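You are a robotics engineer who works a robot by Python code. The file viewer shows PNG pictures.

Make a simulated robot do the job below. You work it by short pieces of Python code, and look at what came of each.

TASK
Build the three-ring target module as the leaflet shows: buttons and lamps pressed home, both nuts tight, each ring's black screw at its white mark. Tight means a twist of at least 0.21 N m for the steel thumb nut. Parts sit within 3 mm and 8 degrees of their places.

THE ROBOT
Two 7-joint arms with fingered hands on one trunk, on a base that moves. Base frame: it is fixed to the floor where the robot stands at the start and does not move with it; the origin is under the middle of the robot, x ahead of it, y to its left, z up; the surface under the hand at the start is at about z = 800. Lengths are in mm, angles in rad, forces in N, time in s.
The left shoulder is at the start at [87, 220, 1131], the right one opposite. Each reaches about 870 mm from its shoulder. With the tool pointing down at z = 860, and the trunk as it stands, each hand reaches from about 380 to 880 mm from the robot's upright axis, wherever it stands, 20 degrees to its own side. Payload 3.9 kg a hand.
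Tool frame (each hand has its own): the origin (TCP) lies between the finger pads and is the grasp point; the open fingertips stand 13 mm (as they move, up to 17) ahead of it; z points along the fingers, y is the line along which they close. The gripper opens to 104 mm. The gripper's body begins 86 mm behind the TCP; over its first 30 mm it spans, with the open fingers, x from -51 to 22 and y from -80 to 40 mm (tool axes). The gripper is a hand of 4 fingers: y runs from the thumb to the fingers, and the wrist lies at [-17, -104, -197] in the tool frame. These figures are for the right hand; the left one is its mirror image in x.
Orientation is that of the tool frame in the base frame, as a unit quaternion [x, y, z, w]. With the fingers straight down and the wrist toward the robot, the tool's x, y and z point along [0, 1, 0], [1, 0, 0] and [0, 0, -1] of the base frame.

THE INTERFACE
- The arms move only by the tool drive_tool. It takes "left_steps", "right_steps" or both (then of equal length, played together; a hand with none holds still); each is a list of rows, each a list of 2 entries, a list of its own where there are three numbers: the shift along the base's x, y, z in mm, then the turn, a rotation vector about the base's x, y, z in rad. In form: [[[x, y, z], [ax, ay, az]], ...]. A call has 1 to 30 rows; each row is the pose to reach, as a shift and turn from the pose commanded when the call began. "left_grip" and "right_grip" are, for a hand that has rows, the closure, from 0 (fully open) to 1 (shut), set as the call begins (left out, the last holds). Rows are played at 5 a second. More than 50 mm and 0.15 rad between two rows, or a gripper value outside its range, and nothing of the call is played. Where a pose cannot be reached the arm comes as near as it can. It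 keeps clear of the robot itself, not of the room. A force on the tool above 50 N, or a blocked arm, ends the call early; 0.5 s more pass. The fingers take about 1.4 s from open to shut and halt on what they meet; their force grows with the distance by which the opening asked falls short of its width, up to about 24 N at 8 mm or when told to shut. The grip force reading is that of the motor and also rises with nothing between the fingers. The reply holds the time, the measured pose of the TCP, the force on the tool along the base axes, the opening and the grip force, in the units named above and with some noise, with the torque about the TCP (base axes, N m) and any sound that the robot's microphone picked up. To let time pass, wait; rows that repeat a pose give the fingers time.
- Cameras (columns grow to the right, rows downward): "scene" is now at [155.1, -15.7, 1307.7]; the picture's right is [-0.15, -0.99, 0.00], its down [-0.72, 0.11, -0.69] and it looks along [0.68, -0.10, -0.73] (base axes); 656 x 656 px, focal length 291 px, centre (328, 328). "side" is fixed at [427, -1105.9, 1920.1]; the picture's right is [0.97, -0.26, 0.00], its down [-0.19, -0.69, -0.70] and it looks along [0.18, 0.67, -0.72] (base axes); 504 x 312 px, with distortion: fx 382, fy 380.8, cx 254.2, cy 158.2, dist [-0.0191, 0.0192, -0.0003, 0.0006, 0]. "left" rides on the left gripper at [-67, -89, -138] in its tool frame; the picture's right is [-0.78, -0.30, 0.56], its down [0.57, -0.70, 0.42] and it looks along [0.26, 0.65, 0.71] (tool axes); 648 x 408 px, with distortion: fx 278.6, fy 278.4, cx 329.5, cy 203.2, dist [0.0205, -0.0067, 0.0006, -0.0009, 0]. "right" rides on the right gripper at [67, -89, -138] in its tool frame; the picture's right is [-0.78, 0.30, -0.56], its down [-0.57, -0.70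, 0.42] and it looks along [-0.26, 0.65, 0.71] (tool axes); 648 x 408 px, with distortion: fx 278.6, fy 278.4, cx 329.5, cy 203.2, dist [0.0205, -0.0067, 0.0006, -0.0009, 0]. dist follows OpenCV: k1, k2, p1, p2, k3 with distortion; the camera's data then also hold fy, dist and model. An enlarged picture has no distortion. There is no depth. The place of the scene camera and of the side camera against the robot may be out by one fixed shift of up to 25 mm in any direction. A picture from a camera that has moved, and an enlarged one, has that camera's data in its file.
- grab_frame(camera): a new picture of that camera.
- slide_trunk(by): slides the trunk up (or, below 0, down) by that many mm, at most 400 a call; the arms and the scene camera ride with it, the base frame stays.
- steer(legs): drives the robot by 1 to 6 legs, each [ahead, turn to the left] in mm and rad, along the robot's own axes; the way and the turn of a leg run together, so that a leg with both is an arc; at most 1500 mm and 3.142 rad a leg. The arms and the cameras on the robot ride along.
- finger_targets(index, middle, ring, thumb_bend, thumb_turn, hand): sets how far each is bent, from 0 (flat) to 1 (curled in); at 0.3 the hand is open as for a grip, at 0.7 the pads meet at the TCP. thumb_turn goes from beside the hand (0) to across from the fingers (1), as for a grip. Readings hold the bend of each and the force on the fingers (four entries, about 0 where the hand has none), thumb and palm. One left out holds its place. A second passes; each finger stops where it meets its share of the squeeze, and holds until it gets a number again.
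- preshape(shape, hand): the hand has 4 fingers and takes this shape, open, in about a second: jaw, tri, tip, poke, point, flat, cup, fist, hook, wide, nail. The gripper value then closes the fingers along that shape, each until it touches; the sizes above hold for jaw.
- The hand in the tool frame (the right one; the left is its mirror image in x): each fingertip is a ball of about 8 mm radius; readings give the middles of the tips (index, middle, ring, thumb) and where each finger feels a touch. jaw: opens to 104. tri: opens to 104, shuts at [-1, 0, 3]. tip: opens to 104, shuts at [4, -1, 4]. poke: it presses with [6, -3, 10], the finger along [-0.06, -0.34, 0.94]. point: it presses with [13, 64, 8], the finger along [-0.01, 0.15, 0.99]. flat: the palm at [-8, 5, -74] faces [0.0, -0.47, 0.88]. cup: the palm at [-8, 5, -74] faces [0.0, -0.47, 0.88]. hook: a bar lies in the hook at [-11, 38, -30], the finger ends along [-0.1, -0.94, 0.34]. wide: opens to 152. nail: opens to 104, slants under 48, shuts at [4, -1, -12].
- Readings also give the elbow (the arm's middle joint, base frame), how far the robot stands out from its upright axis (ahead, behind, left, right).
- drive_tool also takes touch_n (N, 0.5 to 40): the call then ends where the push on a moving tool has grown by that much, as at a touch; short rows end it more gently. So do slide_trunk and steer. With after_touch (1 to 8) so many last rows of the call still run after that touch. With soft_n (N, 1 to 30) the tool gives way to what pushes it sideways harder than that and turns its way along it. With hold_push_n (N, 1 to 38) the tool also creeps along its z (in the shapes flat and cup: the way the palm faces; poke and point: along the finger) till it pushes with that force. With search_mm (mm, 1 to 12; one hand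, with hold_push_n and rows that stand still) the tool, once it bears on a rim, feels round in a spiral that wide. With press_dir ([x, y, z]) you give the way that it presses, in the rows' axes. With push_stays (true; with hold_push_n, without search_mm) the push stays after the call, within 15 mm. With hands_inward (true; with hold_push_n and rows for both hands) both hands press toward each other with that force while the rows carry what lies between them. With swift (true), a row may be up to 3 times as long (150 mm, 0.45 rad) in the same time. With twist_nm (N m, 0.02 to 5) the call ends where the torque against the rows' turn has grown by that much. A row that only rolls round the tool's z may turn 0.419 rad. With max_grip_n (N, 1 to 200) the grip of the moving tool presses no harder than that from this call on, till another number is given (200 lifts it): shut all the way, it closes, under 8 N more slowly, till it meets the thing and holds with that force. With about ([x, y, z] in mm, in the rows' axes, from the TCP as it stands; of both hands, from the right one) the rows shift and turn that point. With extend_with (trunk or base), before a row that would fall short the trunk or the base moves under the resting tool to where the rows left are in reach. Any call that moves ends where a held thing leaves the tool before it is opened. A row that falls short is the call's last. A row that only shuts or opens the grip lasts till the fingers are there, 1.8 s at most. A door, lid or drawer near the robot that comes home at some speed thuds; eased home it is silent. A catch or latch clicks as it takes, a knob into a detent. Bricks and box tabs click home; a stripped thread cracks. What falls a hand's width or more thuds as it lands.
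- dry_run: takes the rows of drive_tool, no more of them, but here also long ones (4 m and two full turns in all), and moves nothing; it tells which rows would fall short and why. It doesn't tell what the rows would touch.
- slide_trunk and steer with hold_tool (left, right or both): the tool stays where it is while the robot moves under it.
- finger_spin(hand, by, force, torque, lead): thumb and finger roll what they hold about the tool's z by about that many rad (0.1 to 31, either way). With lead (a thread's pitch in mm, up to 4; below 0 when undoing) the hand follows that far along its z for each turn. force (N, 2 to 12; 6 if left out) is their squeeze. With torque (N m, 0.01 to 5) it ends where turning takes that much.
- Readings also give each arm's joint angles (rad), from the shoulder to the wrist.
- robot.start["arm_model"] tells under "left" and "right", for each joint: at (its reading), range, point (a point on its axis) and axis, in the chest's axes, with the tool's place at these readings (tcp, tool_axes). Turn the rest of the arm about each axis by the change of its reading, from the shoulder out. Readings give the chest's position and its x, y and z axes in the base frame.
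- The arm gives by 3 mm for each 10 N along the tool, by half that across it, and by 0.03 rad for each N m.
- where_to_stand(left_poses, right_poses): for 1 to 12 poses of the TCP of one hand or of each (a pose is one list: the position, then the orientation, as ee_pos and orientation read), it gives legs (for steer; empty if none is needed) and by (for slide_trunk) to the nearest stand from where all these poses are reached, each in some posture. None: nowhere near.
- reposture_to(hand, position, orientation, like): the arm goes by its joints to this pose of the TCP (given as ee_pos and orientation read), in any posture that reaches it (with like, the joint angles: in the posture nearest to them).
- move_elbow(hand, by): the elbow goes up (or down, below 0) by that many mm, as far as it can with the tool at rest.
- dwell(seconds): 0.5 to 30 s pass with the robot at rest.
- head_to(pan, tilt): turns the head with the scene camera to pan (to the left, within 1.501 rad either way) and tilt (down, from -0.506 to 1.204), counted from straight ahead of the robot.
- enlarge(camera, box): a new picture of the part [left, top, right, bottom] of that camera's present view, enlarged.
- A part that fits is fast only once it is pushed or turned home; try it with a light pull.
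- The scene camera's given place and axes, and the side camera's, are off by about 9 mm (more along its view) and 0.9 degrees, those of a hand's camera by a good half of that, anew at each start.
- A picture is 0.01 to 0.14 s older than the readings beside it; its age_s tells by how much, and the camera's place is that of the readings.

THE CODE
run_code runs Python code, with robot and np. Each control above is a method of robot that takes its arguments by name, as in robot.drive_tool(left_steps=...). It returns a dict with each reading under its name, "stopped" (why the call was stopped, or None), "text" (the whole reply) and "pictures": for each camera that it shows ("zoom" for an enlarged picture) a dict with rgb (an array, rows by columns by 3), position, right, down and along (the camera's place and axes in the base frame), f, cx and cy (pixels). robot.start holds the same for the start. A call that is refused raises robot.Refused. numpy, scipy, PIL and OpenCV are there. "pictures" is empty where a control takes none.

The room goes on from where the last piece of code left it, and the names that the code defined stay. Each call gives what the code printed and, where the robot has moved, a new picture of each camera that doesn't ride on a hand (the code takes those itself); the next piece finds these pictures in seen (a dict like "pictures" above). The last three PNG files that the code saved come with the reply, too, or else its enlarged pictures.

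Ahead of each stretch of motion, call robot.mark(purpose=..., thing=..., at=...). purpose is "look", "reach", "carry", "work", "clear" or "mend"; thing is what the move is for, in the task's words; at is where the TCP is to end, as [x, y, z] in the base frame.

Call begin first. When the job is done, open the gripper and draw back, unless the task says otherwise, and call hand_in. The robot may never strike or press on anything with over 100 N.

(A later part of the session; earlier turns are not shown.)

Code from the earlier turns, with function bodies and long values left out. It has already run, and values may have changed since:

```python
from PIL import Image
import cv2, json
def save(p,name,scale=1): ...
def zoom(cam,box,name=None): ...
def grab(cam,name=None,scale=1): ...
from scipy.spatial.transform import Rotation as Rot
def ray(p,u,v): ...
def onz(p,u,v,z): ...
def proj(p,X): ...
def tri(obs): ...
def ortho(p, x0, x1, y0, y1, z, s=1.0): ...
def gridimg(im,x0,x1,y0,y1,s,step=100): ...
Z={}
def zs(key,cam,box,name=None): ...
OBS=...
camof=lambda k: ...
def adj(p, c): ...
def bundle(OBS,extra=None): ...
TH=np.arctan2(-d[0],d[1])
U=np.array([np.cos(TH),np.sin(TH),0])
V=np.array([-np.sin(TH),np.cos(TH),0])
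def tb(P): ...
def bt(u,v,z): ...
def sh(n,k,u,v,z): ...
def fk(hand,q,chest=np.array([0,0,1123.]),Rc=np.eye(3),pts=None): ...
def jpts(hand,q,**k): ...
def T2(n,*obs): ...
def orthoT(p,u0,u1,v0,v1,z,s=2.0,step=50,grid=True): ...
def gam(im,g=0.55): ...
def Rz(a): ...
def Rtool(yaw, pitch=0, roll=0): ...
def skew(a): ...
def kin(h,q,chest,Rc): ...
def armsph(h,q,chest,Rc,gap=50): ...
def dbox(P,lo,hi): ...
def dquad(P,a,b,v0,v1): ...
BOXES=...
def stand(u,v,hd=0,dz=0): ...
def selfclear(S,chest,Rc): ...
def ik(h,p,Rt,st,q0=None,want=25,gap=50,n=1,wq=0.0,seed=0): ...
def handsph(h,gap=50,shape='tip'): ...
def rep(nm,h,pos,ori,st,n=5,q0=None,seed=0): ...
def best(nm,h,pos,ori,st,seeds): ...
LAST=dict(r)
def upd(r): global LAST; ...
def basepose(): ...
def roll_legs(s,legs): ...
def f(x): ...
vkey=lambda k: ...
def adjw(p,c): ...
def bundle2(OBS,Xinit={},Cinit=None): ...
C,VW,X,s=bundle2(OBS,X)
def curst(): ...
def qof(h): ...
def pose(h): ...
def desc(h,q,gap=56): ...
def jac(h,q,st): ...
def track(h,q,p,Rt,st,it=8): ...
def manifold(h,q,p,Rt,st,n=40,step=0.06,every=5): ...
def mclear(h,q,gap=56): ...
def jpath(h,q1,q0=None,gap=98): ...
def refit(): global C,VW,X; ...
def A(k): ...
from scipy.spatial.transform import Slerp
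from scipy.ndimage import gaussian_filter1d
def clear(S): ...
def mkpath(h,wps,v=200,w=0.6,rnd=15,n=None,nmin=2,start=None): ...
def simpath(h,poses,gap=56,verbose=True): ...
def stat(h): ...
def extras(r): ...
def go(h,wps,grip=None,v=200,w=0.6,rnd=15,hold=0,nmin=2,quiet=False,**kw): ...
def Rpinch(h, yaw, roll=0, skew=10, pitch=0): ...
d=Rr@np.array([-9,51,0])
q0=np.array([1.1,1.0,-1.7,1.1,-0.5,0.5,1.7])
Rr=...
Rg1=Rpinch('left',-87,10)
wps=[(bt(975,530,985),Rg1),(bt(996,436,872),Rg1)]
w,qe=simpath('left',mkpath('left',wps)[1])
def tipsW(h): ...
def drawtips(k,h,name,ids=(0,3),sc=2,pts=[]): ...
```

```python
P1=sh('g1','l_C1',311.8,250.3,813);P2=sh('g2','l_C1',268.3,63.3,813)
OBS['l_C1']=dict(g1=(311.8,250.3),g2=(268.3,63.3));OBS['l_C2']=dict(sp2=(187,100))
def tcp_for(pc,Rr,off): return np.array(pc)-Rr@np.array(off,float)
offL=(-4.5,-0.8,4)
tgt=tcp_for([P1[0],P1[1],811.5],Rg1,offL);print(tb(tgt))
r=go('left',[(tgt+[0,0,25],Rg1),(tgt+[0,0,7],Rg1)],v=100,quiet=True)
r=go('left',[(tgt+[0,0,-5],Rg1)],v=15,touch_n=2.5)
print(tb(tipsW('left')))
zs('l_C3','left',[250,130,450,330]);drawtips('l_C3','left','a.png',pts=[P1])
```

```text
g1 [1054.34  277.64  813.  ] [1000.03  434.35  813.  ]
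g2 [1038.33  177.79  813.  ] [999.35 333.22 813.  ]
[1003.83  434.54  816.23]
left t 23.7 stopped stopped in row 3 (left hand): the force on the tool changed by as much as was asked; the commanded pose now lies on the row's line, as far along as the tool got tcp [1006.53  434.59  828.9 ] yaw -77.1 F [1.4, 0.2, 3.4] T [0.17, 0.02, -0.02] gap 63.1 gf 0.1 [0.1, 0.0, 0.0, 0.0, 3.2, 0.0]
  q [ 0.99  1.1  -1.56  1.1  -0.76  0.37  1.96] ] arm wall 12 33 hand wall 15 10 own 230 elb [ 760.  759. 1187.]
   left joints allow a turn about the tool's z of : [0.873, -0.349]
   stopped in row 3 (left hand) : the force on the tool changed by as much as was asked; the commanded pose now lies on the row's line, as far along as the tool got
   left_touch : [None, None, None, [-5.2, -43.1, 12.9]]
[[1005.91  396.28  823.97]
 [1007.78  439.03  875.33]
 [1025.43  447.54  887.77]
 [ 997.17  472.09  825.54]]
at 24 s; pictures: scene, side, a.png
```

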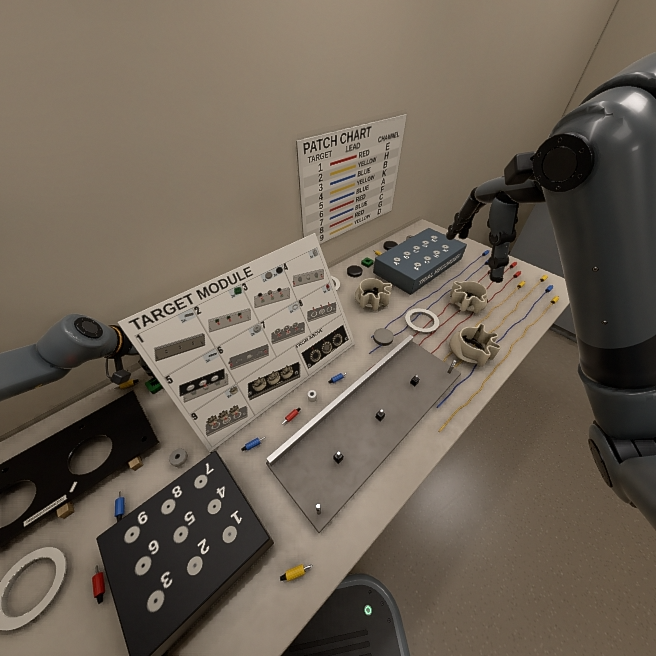

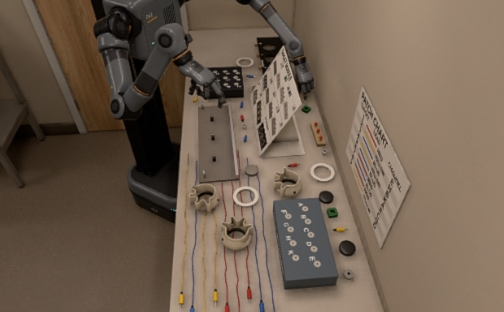

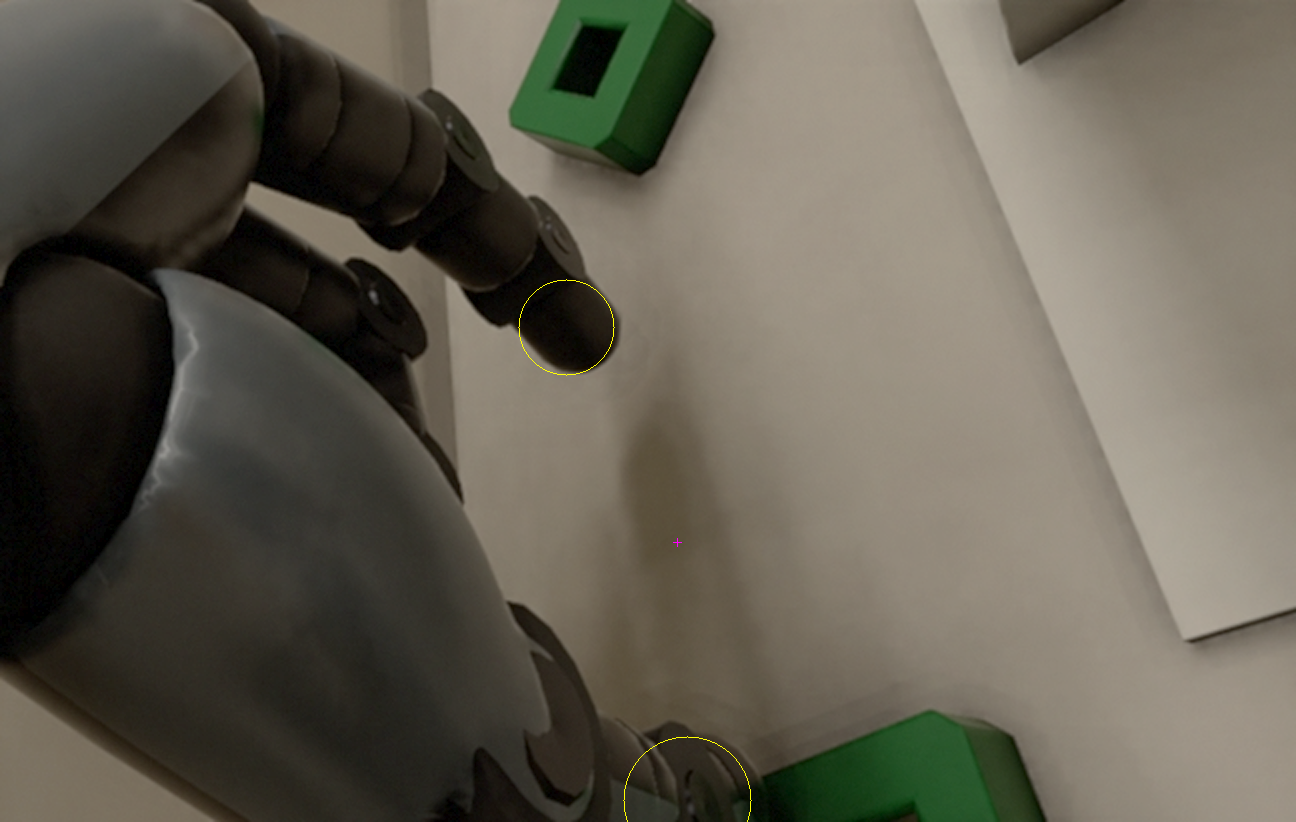

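```python
print(r['text'])
L=grab('left','a.png',1.6);zs('sc_C','scene',[95,335,185,425],'b.png');zs('sd_C2','side',[275,55,345,115],'c.png')
```

```text
t: 23.7
left_ee_pos: [1060.8, 276.9, 828.9]
left_orientation: [0.995, 0.037, 0.088, 0.007]
left_ft_force: [1.4, 0.2, 3.4]
left_torque: [0.17, 0.02, -0.02]
left_finger_gap: 63.1
left_finger_force: 0.1
left_shape: tip
left_bend: [0.47, 0.93, 0.95, 0.44, 0.99]
left_finger forces: [0.1, 0.0, 0.0, 0.0, 3.2, 0.0]
left_fingertips: [[-10.0, 37.1, 4.0], [10.3, -3.1, -45.4], [31.3, -7.2, -54.4], [-1.2, -38.7, 2.4]]
left_touch: [-, -, -, [-5.2, -43.1, 12.9]]
left_joint angles: [0.986, 1.1, -1.557, 1.101, -0.763, 0.37, 1.955]
left_elbow: [865.3, 635.7, 1186.7]
right_ee_pos: [553.8, -76.8, 1150.3]
right_orientation: [0.918, 0.397, 0.0, 0.0]
right_ft_force: [0.3, -0.4, 0.1]
right_torque: [0.0, -0.01, -0.01]
right_finger_gap: 103.8
right_finger_force: 0.0
right_shape: tri
right_bend: [0.3, 0.3, 0.95, 0.3, 0.98]
right_finger forces: [0.0, 0.0, 0.0, 0.1, 0.0, 0.0]
right_fingertips: [[12.3, 59.4, 2.3], [-11.4, 59.9, 3.6], [-30.8, -7.3, -54.3], [-0.1, -60.0, 1.3]]
right_joint angles: [0.51, 0.653, 0.075, 2.204, 0.66, -1.977, 0.457]
right_elbow: [275.6, 60.0, 1061.0]
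left joints allow a turn about the tool's z of: [0.873, -0.349]
trunk travel left (down, up): [-693.0, 247.0]
robot x, y, heading: [367.5, 506.3, -0.752]
stands out: [708.0, 238.0, 507.0, 461.0]
chest position: [369.2, 504.9, 1240.1]
chest axes: [[0.7287, -0.6848, 0.0005], [0.6848, 0.7287, 0.0002], [-0.0004, 0.0002, 1.0]]
head pan, tilt: [-0.148, 0.813]
stopped in row 3 (left hand): the force on the tool changed by as much as was asked; the commanded pose now lies on the row's line, as far along as the tool got
at 24 s; pictures: a.png, b.png, c.png
```

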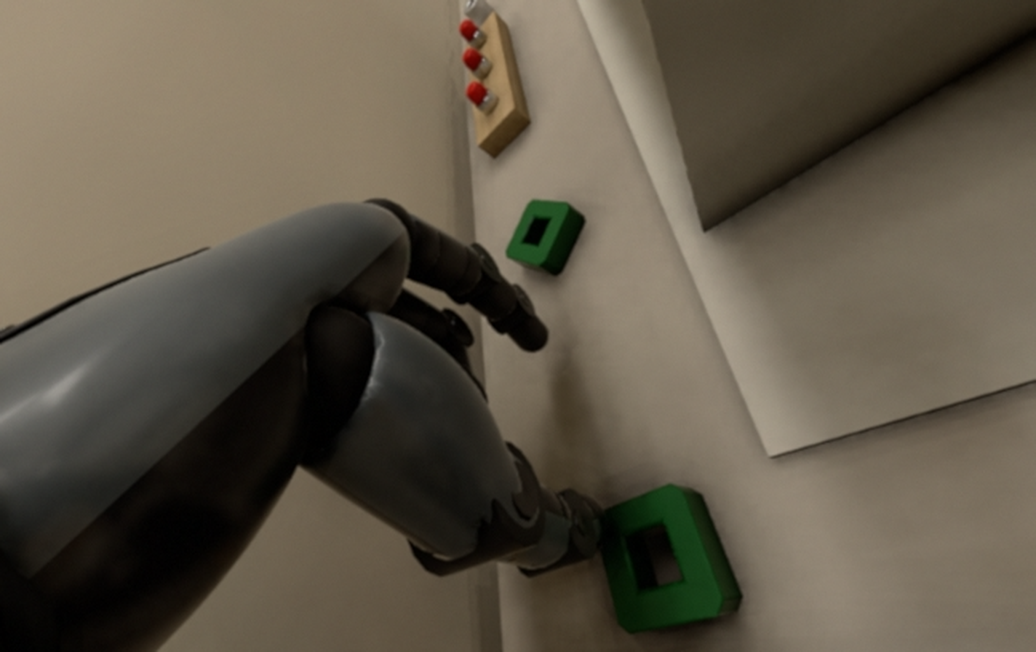

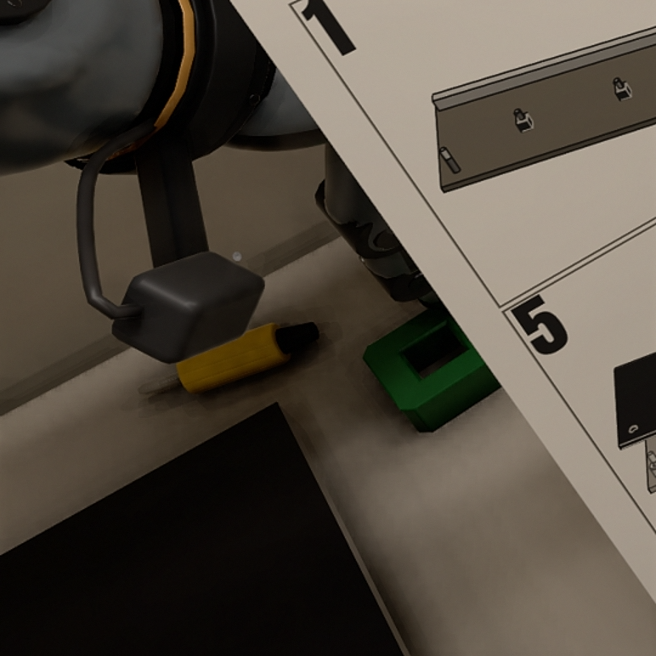

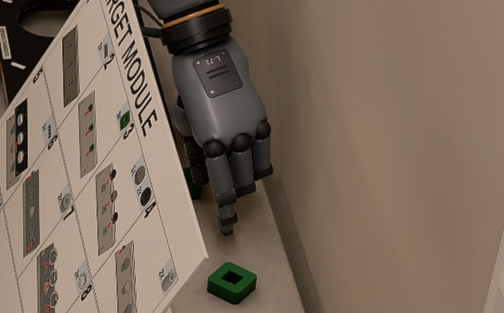

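```python
p,Rr=pose('left');print('touch',tb(p+Rr@np.array([-5.2,-43.1,12.9])))
zs('l_C4','left',[330,270,520,408])
Image.fromarray(gam(orthoT(A('l_C4'),940,1040,420,540,814.5,s=6,step=10),0.7)).save('a.png')
Image.fromarray(gam(orthoT(A('sc_C'),940,1060,420,580,814.5,s=5,step=10),0.6)).save('b.png')
```

```text
touch [994.19 475.69 814.41]
at 24 s; pictures: a.png, b.png
```

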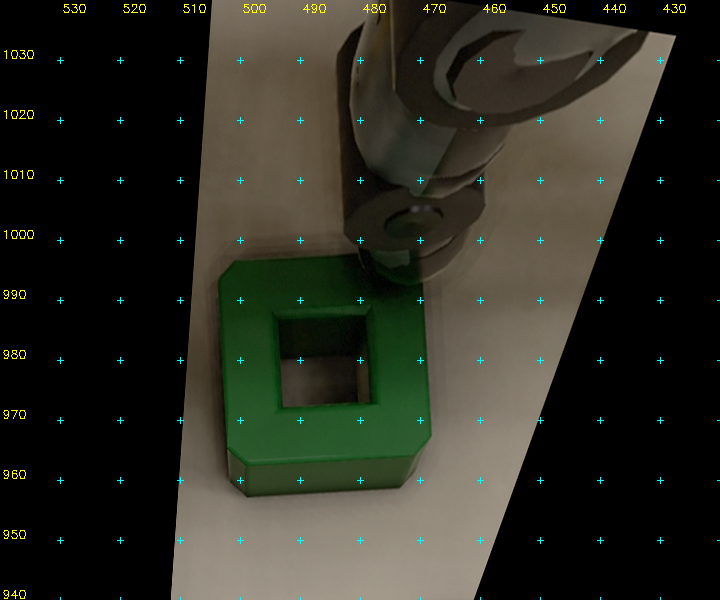

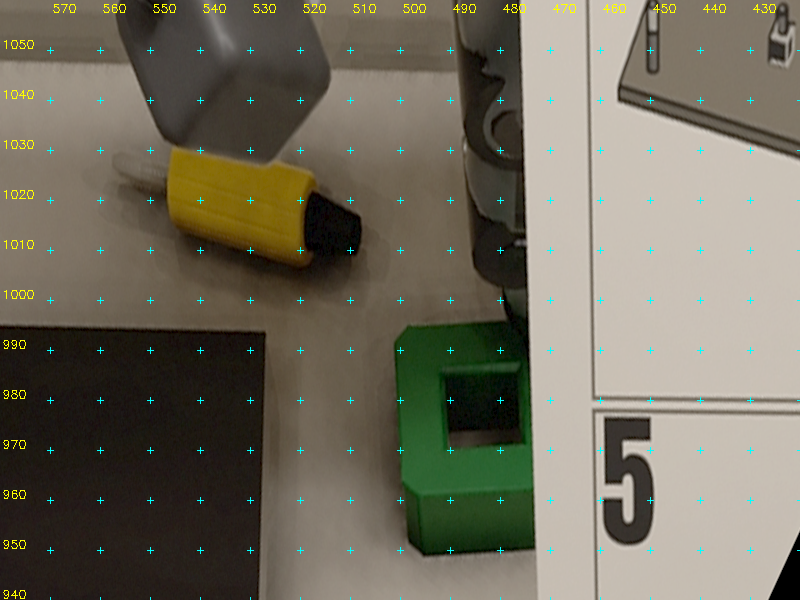

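```python
ZT=802.5
robot.mark(purpose='mend',thing='green holder',at=[float(a) for a in bt(984,485,816)])
tgt=tcp_for(bt(980,485,812),Rg1,offL)
p,_=pose('left')
r=go('left',[(p+[0,0,12],Rg1),(tgt+[0,0,22],Rg1)],grip=0.585,v=90,rnd=6);print(r['left_fingertips'],tb(tipsW('left')))
zs('l_C5','left',[270,150,490,370]);drawtips('l_C5','left','a.png',pts=[bt(980,486,814.5)])
```

```text
left t 25.2 stopped None tcp [980.77 486.39 835.9 ] yaw -77.3 F [0.4, 0.3, -0.3] T [0.05, -0.04, -0.02] gap 42.6 gf 0.1 [0.0, 0.0, 0.0, 0.1, 0.0, 0.2]
  q [ 0.87  1.29 -1.48  1.32 -0.74  0.32  1.88] rm wall 12 63 hand plate 10 15 own 245 elb [ 742.  815. 1202.]
   left joints allow a turn about the tool's z of : [1.571, -0.349]
[[-8.8, 28.1, 3.7], [11.0, -3.7, -45.3], [29.8, -6.4, -53.2], [-0.2, -30.4, 2.8]] [[979.15 457.04 831.8 ]
 [982.44 492.37 882.25]
 [998.47 499.18 893.19]
 [974.42 515.98 831.95]]
at 25 s; pictures: scene, side, a.png
```

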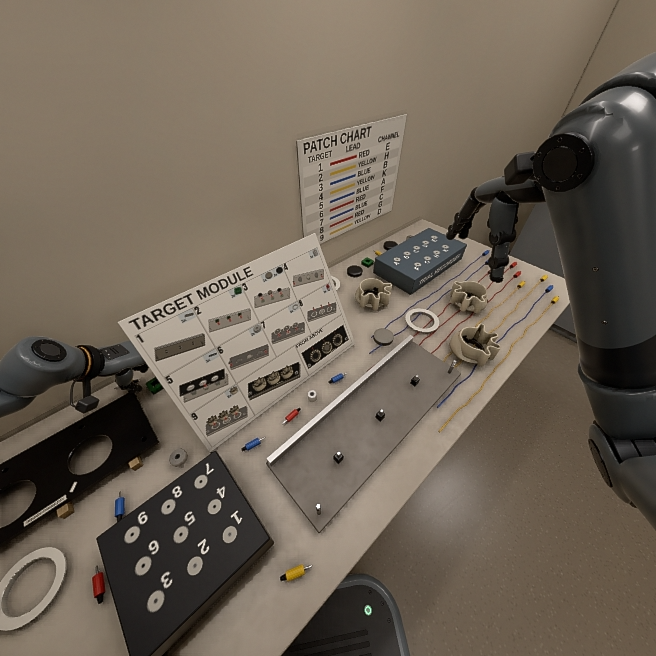

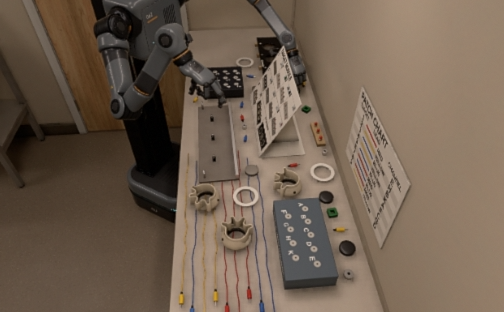

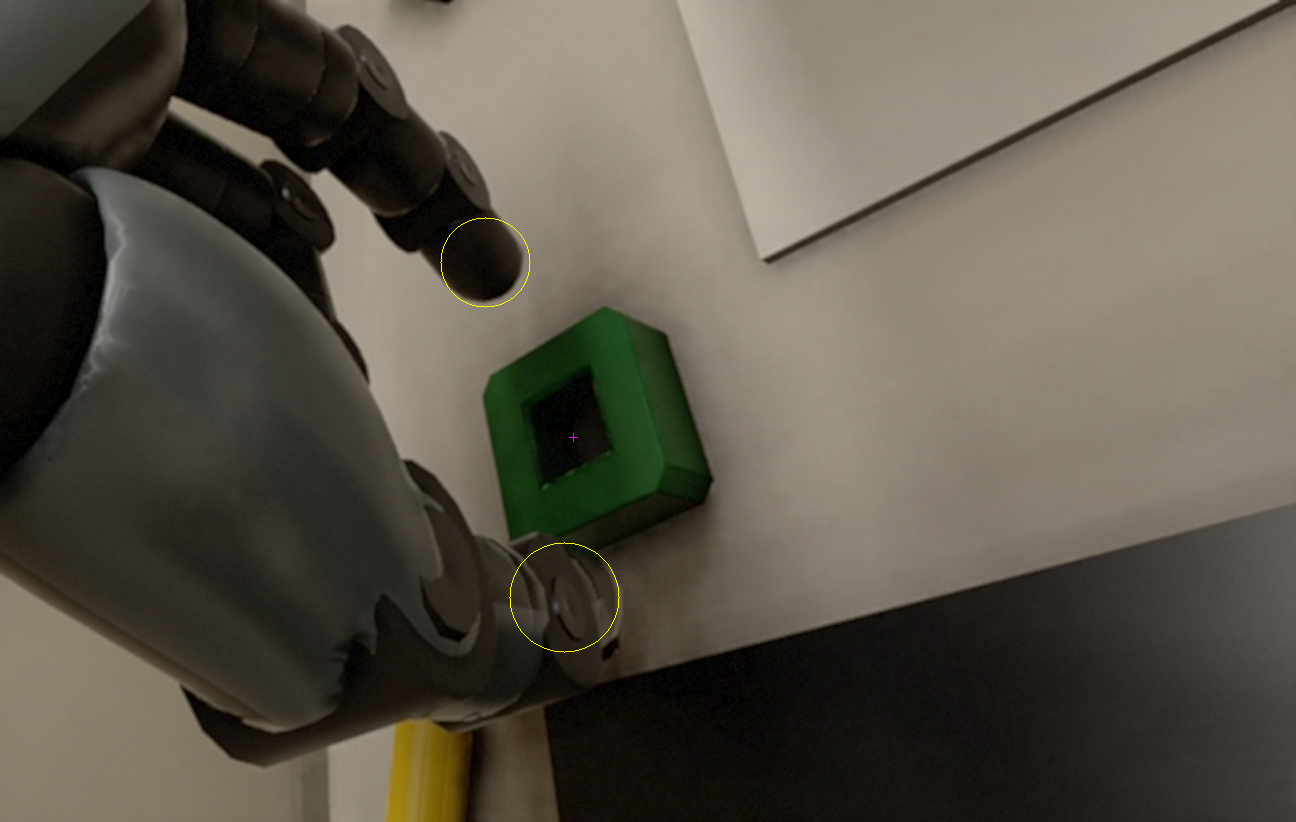

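```python
P1=sh('g1','l_C5',284.7,213.7,814.4)
def tipmid(h,ids=(0,3)): return tipsW(h)[list(ids)].mean(0)
d=P1-tipmid('left');d[2]=0;p,Rc=pose('left');print(tb(d))
robot.mark(purpose='reach',thing='green holder',at=[float(a) for a in p+d+[0,0,-19]])
r=go('left',[(p+d+[0,0,-6],Rc),(p+d+[0,0,-19],Rc)],v=25,rnd=2,touch_n=3)
print(tb(tipsW('left')))
if r['stopped'] is None or pose('left')[0][2]<820:
    r=upd(robot.drive_tool(left_steps=[[[0,0,0],[0,0,0]]],left_grip=1.0,max_grip_n=14));stat('left');extras(r);print(r['left_fingertips'])
zs('l_C6','left',[270,150,490,370]);drawtips('l_C6','left','a.png',pts=[P1])
```

```text
g1 [1042.38  329.96  814.4 ] [980.27 484.24 814.4 ]
[ 3.49 -2.27  0.  ]
left t 27.0 stopped None tcp [986.34 483.09 817.7 ] yaw -77.4 F [0.7, -1.2, 0.7] T [0.04, 0.01, 0.0] gap 42.6 gf 0.0 [0.0, 0.0, 0.0, 0.0, 1.1, 0.1]
  q [ 0.83  1.23 -1.46  1.25 -0.71  0.33  1.83] rm wall 15 61 hand plate 10 -2 own 241 elb [ 743.  805. 1186.]
   left joints allow a turn about the tool's z of : [1.396, -3.491]
   left_touch : [None, None, None, [0.6, -45.0, -9.6]]
[[ 984.64  453.75  813.57]
 [ 988.22  489.01  864.05]
 [1004.32  495.77  874.93]
 [ 980.52  511.6   814.21]]
left t 28.1 stopped None tcp [986.27 484.2  817.1 ] yaw -77.4 F [0.1, 0.4, -0.9] T [0.02, 0.03, 0.01] gap 29.0 gf 14.4 [9.9, 0.1, 0.1, 0.1, 9.9, 0.0]
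  q [ 0.83  1.23 -1.45  1.25 -0.71  0.33  1.83] rm wall 15 60 hand plate 10 -1 own 241 elb [ 743.  806. 1186.]
   left joints allow a turn about the tool's z of : [1.396, -3.491]
   left_mean force : [-0.01, -0.41, 0.41]
   left_touch : [[-6.9, 16.2, 3.6], None, None, [-0.3, -18.0, 2.7]]
   right_mean force : [0.01, 0.23, 0.16]
[[-9.6, 20.6, 4.5], [11.5, -3.1, -47.8], [30.3, -6.6, -56.1], [1.0, -24.0, 2.6]]
at 28 s; pictures: scene, side, a.png
```

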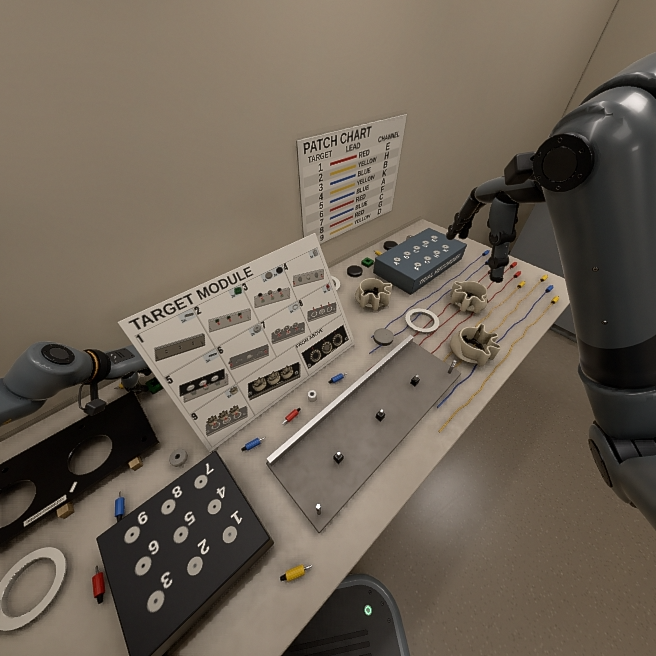

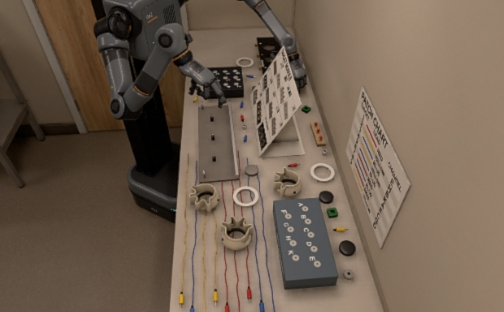

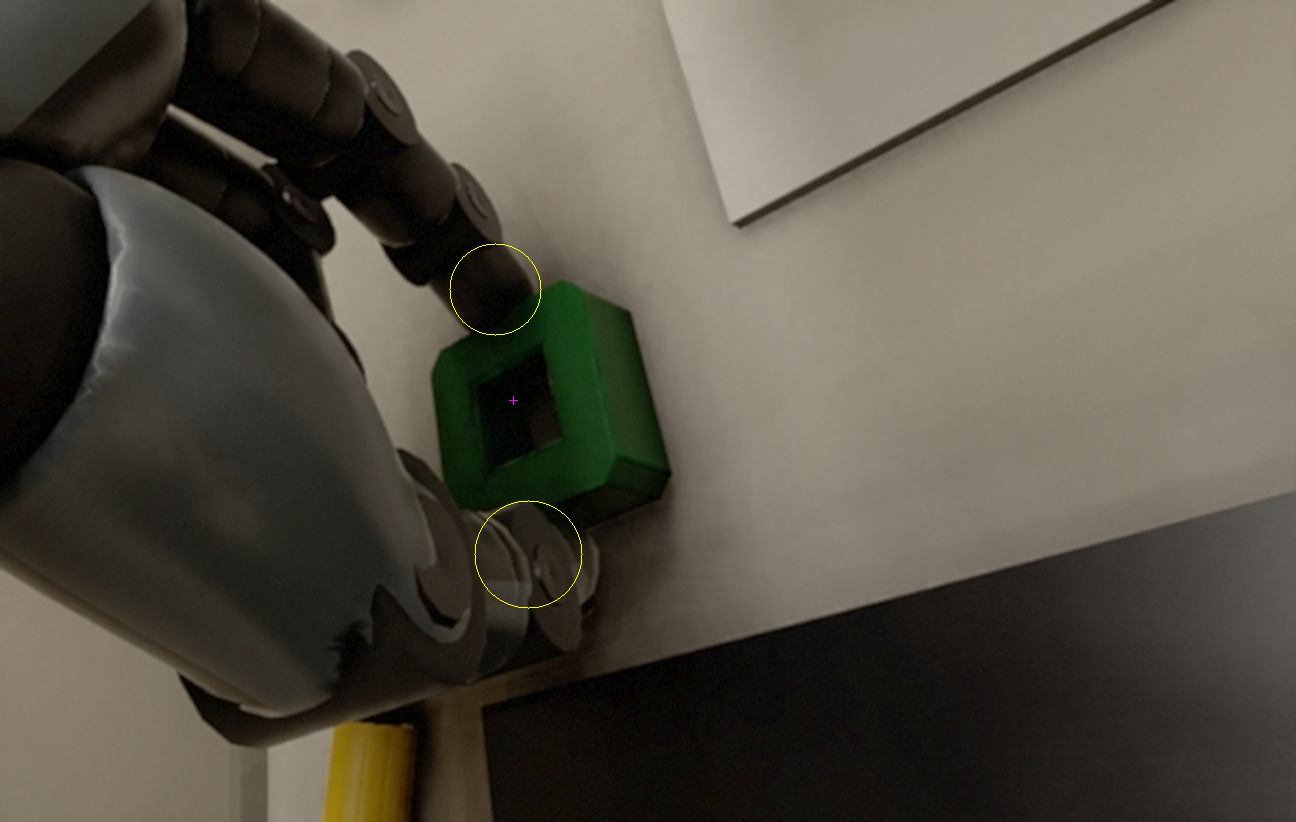

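```python
def orth(k,c,half=30,z=None,s=8,name='a.png',g=0.7,step=10):
    im=gam(orthoT(A(k),c[0]-half,c[0]+half,c[1]-half,c[1]+half,c[2] if z is None else z,s=s,step=step),g)
    if name: Image.fromarray(im).save(name)
    return im
def px2t(c,half,s,x,y): return np.array([c[0]+half-y/s,c[1]+half-x/s])
orth('l_C6',(980,485,814.4),s=10)
Rp1=Rpinch('left',-90,10)
wps=[(pose('left')[0]+[0,0,45],None),(bt(950,560,930),None),(bt(800,590,950),None),(bt(650,480,940),Rp1),(bt(564,293,875),Rp1)]
rows,ps=mkpath('left',wps,v=220,rnd=30);print(len(rows));simpath('left',ps,gap=34)
q=qof('left')
for p_,R_ in ps:
    q,e=track('left',q,p_,R_,curst(),5);print(q,desc('left',q,34))
```

```text
19
sim left worst (16, 'plate', 26, array([985., 486., 832.])) end [ 0.02  0.26 -0.68  2.18 -2.86  1.33  3.  ] err 54.5 tcp [526. 294. 888.] arm box 4 66 hand rail 17 113 own 49 elb [530. 729. 957.]
[ 0.86  1.27 -1.47  1.29 -0.73  0.33  1.86] tcp [985. 486. 832.] arm wall 12 59 hand plate 10 16 own 244 elb [ 744.  810. 1198.]
[ 0.91  1.36 -1.5   1.38 -0.75  0.35  1.92] tcp [982. 494. 861.] arm wall 12 59 hand wall 15 35 own 249 elb [ 741.  823. 1221.]
[ 0.92  1.48 -1.49  1.5  -0.76  0.36  1.94] tcp [971. 516. 890.] arm wall 12 68 hand wall 15 45 own 255 elb [ 728.  847. 1246.]
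[ 0.89  1.61 -1.47  1.62 -0.75  0.37  1.92] tcp [955. 542. 914.] arm wall 12 85 hand wall 15 61 own 259 elb [ 710.  871. 1269.]
[ 0.86  1.74 -1.45  1.76 -0.73  0.34  1.91] tcp [929. 561. 930.] arm wall 12 112 hand leaf 11 53 own 262 elb [ 689.  891. 1290.]
[ 0.83  1.85 -1.46  1.92 -0.74  0.28  1.92] tcp [892. 571. 938.] arm leaf 15 135 hand leaf 11 49 own 262 elb [ 668.  905. 1310.]
[ 0.81  1.95 -1.48  2.07 -0.74  0.22  1.92] tcp [853. 579. 943.] arm leaf 15 154 hand leaf 12 53 own 249 elb [ 647.  915. 1330.]
[ 0.78  2.04 -1.5   2.21 -0.78  0.15  1.94] tcp [814. 582. 947.] arm leaf 15 172 hand leaf 12 68 own 212 elb [ 628.  921. 1346.]
[ 0.63  2.07 -1.33  2.29 -1.04  0.12  2.24] tcp [779. 572. 948.] arm leaf 15 181 hand leaf 15 76 own 176 elb [ 625.  919. 1355.]
[ 0.32  2.05 -0.86  2.34 -1.64  0.19  2.98] tcp [745. 550. 946.] arm leaf 15 184 hand leaf 15 76 own 139 elb [ 636.  909. 1358.]
[ 0.36  1.94 -0.77  2.44 -2.02  0.38  3.  ] tcp [728. 529. 946.] arm leaf 15 189 hand box 13 91 own 124 elb [ 651.  910. 1334.]
[ 0.14  1.75 -0.48  2.5  -2.16  0.61  3.  ] tcp [700. 504. 946.] arm box 15 197 hand box 13 88 own 96 elb [ 664.  914. 1281.]
[-0.21  1.13 -0.16  2.51 -2.31  1.04  3.  ] tcp [659. 477. 936.] arm box 15 189 hand box 13 86 own 53 elb [ 606.  922. 1110.]
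[-0.19  0.79 -0.26  2.5  -2.52  1.23  3.  ] tcp [634. 442. 926.] arm box 6 176 hand box 10 76 own 53 elb [ 565.  878. 1030.]
[-0.14  0.61 -0.38  2.45 -2.69  1.31  3.  ] tcp [616. 406. 914.] arm box 5 133 hand box 10 67 own 60 elb [549. 837. 996.]
[-0.1   0.47 -0.49  2.38 -2.83  1.34  3.  ] tcp [600. 371. 902.] arm box 5 101 hand box 10 73 own 67 elb [536. 800. 975.]
[-0.05  0.37 -0.59  2.3  -2.86  1.35  3.  ] tcp [566. 334. 894.] arm box 5 83 hand box 10 95 own 63 elb [532. 767. 964.]
[ 0.    0.3  -0.65  2.22 -2.86  1.34  3.  ] tcp [538. 307. 890.] arm box 4 71 hand rail 17 108 own 52 elb [531. 742. 958.]
[ 0.02  0.26 -0.68  2.18 -2.86  1.33  3.  ] tcp [526. 294. 888.] arm box 4 66 hand rail 17 113 own 49 elb [530. 729. 957.]
at 28 s; pictures: a.png
```

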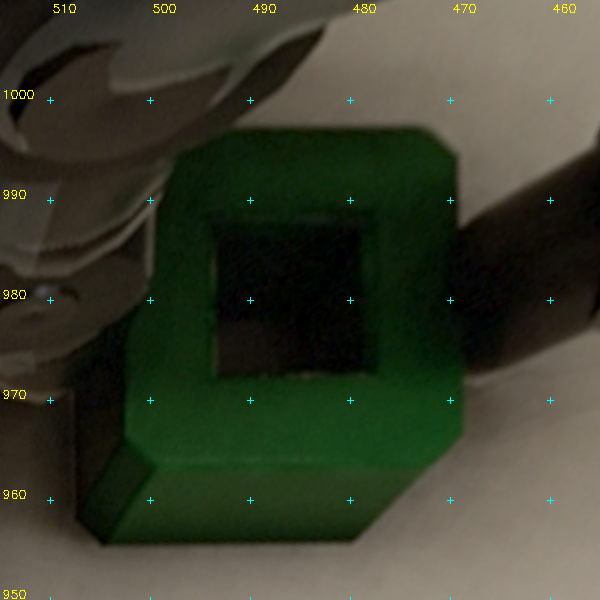

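```python
def inhand(h,centre_uvz,yaw):
    p,Rr=pose(h);Ro=Rz(TH+np.radians(yaw));return Rr.T@(bt(*centre_uvz)-p),Rr.T@Ro
def tool_for(IH,centre_uvz,yaw):
    Ro=Rz(TH+np.radians(yaw));Rr=Ro@IH[1].T;return bt(*centre_uvz)-Rr@IH[0],Rr
IH=inhand('left',(980.3,485.7,814.4),0.7);print(IH[0])
pp,Rp1=tool_for(IH,(560,292.8,875),0.0)
def simq(h,poses,q=None,gap=34,show=False):
    q=qof(h) if q is None else q;out=[];emax=0;cmin=1e9;omin=1e9;dq=0
    for p_,R_ in poses:
        q1,e=track(h,q,p_,R_,curst(),4);dq=max(dq,np.abs(q1-q).max());q=q1;emax=max(emax,e)
        S,J,_,_=armsph(h,q,*curst(),gap);D=clear(S);D['table'][16:]=1e3
        cmin=min(cmin,min(d.min() for d in D.values()));omin=min(omin,selfclear(S[2:],*curst()).min())
        if show: print(q,desc(h,q,gap))
    return dict(q=q,emax=round(emax,1),clear=round(cmin),own=round(omin),dq=round(dq,2))
def yawed(Rr,deg): return Rz(np.radians(deg))@Rr
Rc=pose('left')[1]
for y1 in (0,15,30,45):
  for y2 in (0,20,40,60):
    wps=[(pose('left')[0]+[0,0,45],None),(bt(950,560,930),None),(bt(800,590,950),yawed(Rc,y1)),(bt(660,480,940),yawed(Rc,y2)),(pp,Rp1)]
    rows,ps=mkpath('left',wps,v=220,rnd=30);print(y1,y2,len(rows),simq('left',ps))
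```

```text
[-5.86 -2.86  1.62]
0 0 19 {'q': array([ 0.01,  0.24, -0.67,  2.19, -2.86,  1.34,  3.  ]), 'emax': np.float64(118.2), 'clear': 16, 'own': 44, 'dq': np.float64(0.74)}
0 20 19 {'q': array([ 0.01,  0.24, -0.67,  2.19, -2.86,  1.34,  3.  ]), 'emax': np.float64(161.2), 'clear': 16, 'own': 42, 'dq': np.float64(0.75)}
0 40 21 {'q': array([ 0.01,  0.24, -0.67,  2.19, -2.86,  1.34,  3.  ]), 'emax': np.float64(202.3), 'clear': 16, 'own': 28, 'dq': np.float64(1.09)}
0 60 27 {'q': array([ 0.01,  0.24, -0.67,  2.19, -2.86,  1.34,  3.  ]), 'emax': np.float64(221.4), 'clear': 16, 'own': -3, 'dq': np.float64(0.78)}
15 0 19 {'q': array([ 0.01,  0.24, -0.67,  2.19, -2.86,  1.34,  3.  ]), 'emax': np.float64(168.0), 'clear': 16, 'own': 44, 'dq': np.float64(0.59)}
15 20 19 {'q': array([ 0.01,  0.24, -0.67,  2.19, -2.86,  1.34,  3.  ]), 'emax': np.float64(223.4), 'clear': 16, 'own': 42, 'dq': np.float64(0.79)}
15 40 19 {'q': array([ 0.01,  0.24, -0.67,  2.19, -2.86,  1.34,  3.  ]), 'emax': np.float64(252.0), 'clear': 16, 'own': 28, 'dq': np.float64(1.06)}
15 60 25 {'q': array([ 0.01,  0.24, -0.67,  2.19, -2.86,  1.34,  3.  ]), 'emax': np.float64(268.2), 'clear': 16, 'own': -3, 'dq': np.float64(1.12)}
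30 0 20 {'q': array([ 0.01,  0.24, -0.67,  2.19, -2.86,  1.34,  3.  ]), 'emax': np.float64(198.5), 'clear': 16, 'own': 44, 'dq': np.float64(0.63)}
30 20 19 {'q': array([ 0.01,  0.24, -0.67,  2.19, -2.86,  1.34,  3.  ]), 'emax': np.float64(242.0), 'clear': 16, 'own': 42, 'dq': np.float64(0.77)}
30 40 20 {'q': array([ 0.01,  0.24, -0.67,  2.19, -2.86,  1.34,  3.  ]), 'emax': np.float64(270.7), 'clear': 16, 'own': 28, 'dq': np.float64(0.95)}
30 60 24 {'q': array([ 0.01,  0.24, -0.67,  2.19, -2.86,  1.34,  3.  ]), 'emax': np.float64(283.6), 'clear': 16, 'own': -2, 'dq': np.float64(0.99)}
45 0 24 {'q': array([ 0.01,  0.24, -0.67,  2.19, -2.86,  1.34,  3.  ]), 'emax': np.float64(256.5), 'clear': 16, 'own': 44, 'dq': np.float64(0.55)}
45 20 22 {'q': array([ 0.01,  0.24, -0.67,  2.19, -2.86,  1.34,  3.  ]), 'emax': np.float64(267.8), 'clear': 16, 'own': 42, 'dq': np.float64(0.74)}
45 40 22 {'q': array([ 0.01,  0.24, -0.67,  2.19, -2.86,  1.34,  3.  ]), 'emax': np.float64(280.1), 'clear': 17, 'own': 28, 'dq': np.float64(1.07)}
45 60 25 {'q': array([ 0.01,  0.24, -0.67,  2.19, -2.86,  1.34,  3.  ]), 'emax': np.float64(288.6), 'clear': 16, 'own': -2, 'dq': np.float64(0.91)}
at 28 s; pictures: none, as the robot has not moved
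```

```python
def rolled(Rr,deg): return Rr@Rot.from_rotvec([0,np.radians(deg),0]).as_matrix()
for y1 in (0,-10,-20):
  for r1 in (0,10,20):
    wps=[(pose('left')[0]+[0,0,45],None),(bt(950,560,920),rolled(yawed(Rc,y1/2),r1/2)),(bt(810,590,930),rolled(yawed(Rc,y1),r1)),(bt(660,470,930),rolled(yawed(Rc,y1),r1/2)),(pp,Rp1)]
    rows,ps=mkpath('left',wps,v=220,rnd=30);print(y1,r1,len(rows),simq('left',ps))
for q0 in ([0.2,0.3,-1.1,2.1,0.06,-1.3,0.1],):
    q=ik('left',pp,Rp1,curst(),q0=np.array(q0),want=0)[0]['q']
    for qq in manifold('left',q,pp,Rp1,curst(),n=64,every=8): print(qq,desc('left',qq)[22:])
```

```text
0 0 18 {'q': array([ 0.01,  0.24, -0.67,  2.19, -2.86,  1.34,  3.  ]), 'emax': np.float64(113.2), 'clear': 16, 'own': 44, 'dq': np.float64(0.81)}
0 10 18 {'q': array([ 0.01,  0.24, -0.67,  2.19, -2.86,  1.34,  3.  ]), 'emax': np.float64(163.4), 'clear': 16, 'own': 44, 'dq': np.float64(0.58)}
0 20 18 {'q': array([ 0.01,  0.25, -0.67,  2.19, -2.86,  1.34,  3.  ]), 'emax': np.float64(184.6), 'clear': 16, 'own': 44, 'dq': np.float64(0.79)}
-10 0 18 {'q': array([ 0.01,  0.25, -0.67,  2.19, -2.86,  1.34,  3.  ]), 'emax': np.float64(64.6), 'clear': 16, 'own': 44, 'dq': np.float64(0.82)}
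-10 10 18 {'q': array([ 1.3 ,  0.68, -1.93,  2.25,  0.18, -1.15,  1.52]), 'emax': np.float64(71.2), 'clear': 16, 'own': 67, 'dq': np.float64(0.61)}
-10 20 18 {'q': array([ 0.83,  0.68, -1.58,  2.23,  0.09, -1.28,  1.11]), 'emax': np.float64(97.2), 'clear': 16, 'own': 46, 'dq': np.float64(0.64)}
-20 0 18 {'q': array([ 0.01,  0.25, -0.67,  2.19, -2.86,  1.34,  3.  ]), 'emax': np.float64(64.4), 'clear': 16, 'own': 44, 'dq': np.float64(0.59)}
-20 10 18 {'q': array([ 1.25,  0.69, -1.89,  2.25,  0.17, -1.17,  1.48]), 'emax': np.float64(55.5), 'clear': 16, 'own': 70, 'dq': np.float64(0.46)}
-20 20 18 {'q': array([ 2.97, -0.4 ,  2.57,  2.51,  2.86,  1.94,  0.95]), 'emax': np.float64(761.6), 'clear': 16, 'own': -95, 'dq': np.float64(3.17)}
[ 2.27  0.1  -2.52  2.2   0.08 -0.75  2.74] rm box 15 152 hand rail 13 87 own 53 elb [ 602.  454. 1405.]
[ 2.06  0.3  -2.43  2.22  0.16 -0.85  2.39] rm box 12 148 hand rail 13 87 own 83 elb [ 671.  487. 1374.]
[ 1.82  0.48 -2.29  2.24  0.2  -0.96  2.06] rm box 12 136 hand rail 13 87 own 83 elb [ 726.  531. 1323.]
[ 1.55  0.61 -2.11  2.25  0.2  -1.07  1.76] rm box 12 127 hand rail 13 87 own 83 elb [ 758.  579. 1257.]
[ 1.25  0.69 -1.89  2.25  0.17 -1.17  1.48] rm box 12 124 hand rail 13 87 own 76 elb [ 763.  626. 1185.]
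[ 0.94  0.69 -1.66  2.24  0.12 -1.25  1.21] rm box 12 127 hand rail 13 87 own 65 elb [ 742.  667. 1114.]
[ 0.64  0.62 -1.44  2.22  0.04 -1.31  0.94] rm box 5 123 hand rail 13 87 own 58 elb [ 696.  700. 1047.]
[ 0.35  0.49 -1.24  2.19 -0.06 -1.35  0.66] rm box 5 86 hand rail 13 87 own 49 elb [628. 720. 993.]
[ 0.09  0.3  -1.09  2.15 -0.19 -1.35  0.36] rm box 4 61 hand rail 13 87 own 10 elb [541. 725. 958.]
[-0.15  0.07 -0.98  2.12 -0.32 -1.31  0.07] rm box 4 86 hand rail 13 87 own -16 elb [448. 712. 951.]
[-0.39 -0.18 -0.92  2.08 -0.44 -1.24 -0.23] rm table 3 127 hand rail 13 87 own -38 elb [360. 683. 972.]
at 28 s; pictures: none, as the robot has not moved
```

```python
from scipy.interpolate import PchipInterpolator
def jrows(h,qs,v=220,w=0.62,start=None):
    # rows that follow a smooth joint path through qs (first = now)
    qs=np.array(qs);L=np.r_[0,np.cumsum(np.linalg.norm(np.diff(qs,axis=0),axis=1)**0.7+1e-6)]
    F=PchipInterpolator(L,qs);ss=np.linspace(0,L[-1],200);K=[kin(h,F(s),*curst())[2:] for s in ss]
    dt=[max(np.linalg.norm(K[i+1][0]-K[i][0])/v,Rot.from_matrix(K[i+1][1]@K[i][1].T).magnitude()/w,np.abs(F(ss[i+1])-F(ss[i])).max()/1.2) for i in range(199)]
    T=np.r_[0,np.cumsum(dt)];n=int(np.ceil(T[-1]/0.2))+2
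    vel=np.minimum(1,np.minimum(np.arange(1,n+1),np.arange(n,0,-1))/2.5);tt=np.cumsum(vel)/vel.sum()*T[-1]
    P0,Rs=K[0];poses=[kin(h,F(s),*curst())[2:] for s in np.interp(tt,T,ss)]
    rows=[[[float(a) for a in p-P0],[float(a) for a in Rot.from_matrix(Rr@Rs.T).as_rotvec()]] for p,Rr in poses]
    return rows,poses
def qat(h,p,Rr,q0): 
    q,e=track(h,np.array(q0,float),p,Rr,curst(),25)
    if e>1: print('ik err',e)
    return q
qA=qof('left');qB=qat('left',pose('left')[0]+[0,0,50],Rc,qA);qC=qat('left',bt(940,570,930),Rc,qB)
qG=qat('left',pp,Rp1,[1.3,0.68,-1.93,2.25,0.18,-1.15,1.52])
qD=qat('left',bt(760,540,945),rolled(yawed(Rc,-10),5),(qC+qG)/2+[0,0.4,0,0.2,0,0,0]);print(qD)
for qs in ([qA,qB,qC,qG],[qA,qB,qC,qD,qG]):
    rows,ps=jrows('left',qs);print(len(rows),simq('left',ps,show=True))
    print([round(np.degrees(np.arccos((R_@IH[1])[2,2]))) for p_,R_ in ps])
```

```text
ik err 13.597761376462412
[ 0.68  2.01 -1.47  2.51  0.16 -0.21  0.79]
[ 0.88  1.25 -1.48  1.28 -0.73  0.34  1.87] tcp [988. 479. 834.] arm wall 12 56 hand plate 10 21 own 242 elb [ 746.  805. 1197.]
[ 0.95  1.33 -1.52  1.35 -0.77  0.36  1.95] tcp [987. 482. 865.] arm wall 12 52 hand wall 15 29 own 247 elb [ 746.  814. 1221.]
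[ 0.93  1.45 -1.5   1.45 -0.76  0.36  1.94] tcp [983. 517. 885.] arm wall 12 60 hand wall 15 33 own 253 elb [ 732.  841. 1241.]
[ 0.89  1.58 -1.47  1.55 -0.74  0.36  1.91] tcp [977. 552. 904.] arm wall 12 72 hand wall 15 39 own 259 elb [ 715.  866. 1261.]
[ 0.85  1.71 -1.44  1.67 -0.69  0.36  1.86] tcp [957. 577. 926.] arm wall 15 94 hand wall 15 60 own 262 elb [ 693.  888. 1284.]
[ 0.83  1.73 -1.42  1.76 -0.65  0.36  1.83] tcp [924. 556. 931.] arm wall 11 115 hand leaf 11 47 own 262 elb [ 689.  891. 1288.]
[ 0.81  1.71 -1.4   1.83 -0.62  0.32  1.82] tcp [898. 525. 933.] arm leaf 15 99 hand leaf 11 12 own 262 elb [ 691.  890. 1283.]
[ 0.8   1.68 -1.39  1.89 -0.6   0.26  1.82] tcp [875. 492. 936.] arm leaf 15 78 hand leaf 11 -6 own 262 elb [ 696.  886. 1276.]
[ 0.81  1.63 -1.39  1.93 -0.61  0.18  1.86] tcp [854. 457. 939.] arm leaf 15 60 hand leaf 4 -18 own 257 elb [ 704.  878. 1267.]
[ 0.88  1.57 -1.46  1.97 -0.65  0.08  1.96] tcp [833. 423. 940.] arm leaf 15 48 hand leaf 16 -12 own 240 elb [ 715.  865. 1259.]
[ 1.05  1.5  -1.65  2.   -0.69 -0.05  2.08] tcp [810. 389. 940.] arm leaf 15 47 hand leaf 15 -11 own 226 elb [ 731.  843. 1262.]
[ 1.27  1.4  -1.89  2.03 -0.65 -0.21  2.14] tcp [785. 358. 937.] arm leaf 15 60 hand leaf 15 9 own 215 elb [ 748.  809. 1274.]
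[ 1.4   1.28 -2.05  2.08 -0.51 -0.37  2.12] tcp [756. 330. 931.] arm leaf 12 80 hand leaf 15 30 own 207 elb [ 763.  771. 1282.]
[ 1.49  1.15 -2.13  2.12 -0.37 -0.51  2.08] tcp [723. 308. 923.] arm leaf 12 98 hand leaf 15 53 own 194 elb [ 772.  731. 1286.]
[ 1.55  1.01 -2.18  2.15 -0.23 -0.64  2.05] tcp [687. 293. 913.] arm leaf 12 125 hand leaf 15 79 own 176 elb [ 775.  690. 1289.]
[ 1.6   0.87 -2.2   2.18 -0.09 -0.76  2.01] tcp [649. 284. 902.] arm box 12 128 hand rail 10 72 own 153 elb [ 773.  647. 1291.]
[ 1.65  0.72 -2.21  2.21  0.05 -0.88  1.97] tcp [610. 283. 891.] arm box 12 129 hand rail 10 70 own 124 elb [ 764.  603. 1293.]
[ 1.68  0.6  -2.21  2.24  0.16 -0.97  1.94] tcp [579. 288. 882.] arm box 12 130 hand rail 10 81 own 97 elb [ 752.  569. 1293.]
[ 1.69  0.55 -2.21  2.24  0.21 -1.01  1.92] tcp [566. 291. 878.] arm box 12 131 hand rail 17 88 own 83 elb [ 744.  553. 1293.]
19 {'q': array([ 1.69,  0.55, -2.21,  2.24,  0.21, -1.01,  1.92]), 'emax': np.float64(0.0), 'clear': -18, 'own': 83, 'dq': np.float64(0.24)}
code50:21: RuntimeWarning: invalid value encountered in arccos
  print([round(np.degrees(np.arccos((R_@IH[1])[2,2]))) for p_,R_ in ps])
Traceback (most recent call last):
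  File "code50", line 21, in <module>
    print([round(np.degrees(np.arccos((R_@IH[1])[2,2]))) for p_,R_ in ps])
           ~~~~~^^^^^^^^^^^^^^^^^^^^^^^^^^^^^^^^^^^^^^^^
ValueError: cannot convert float NaN to integer
at 28 s; pictures: none, as the robot has not moved
```

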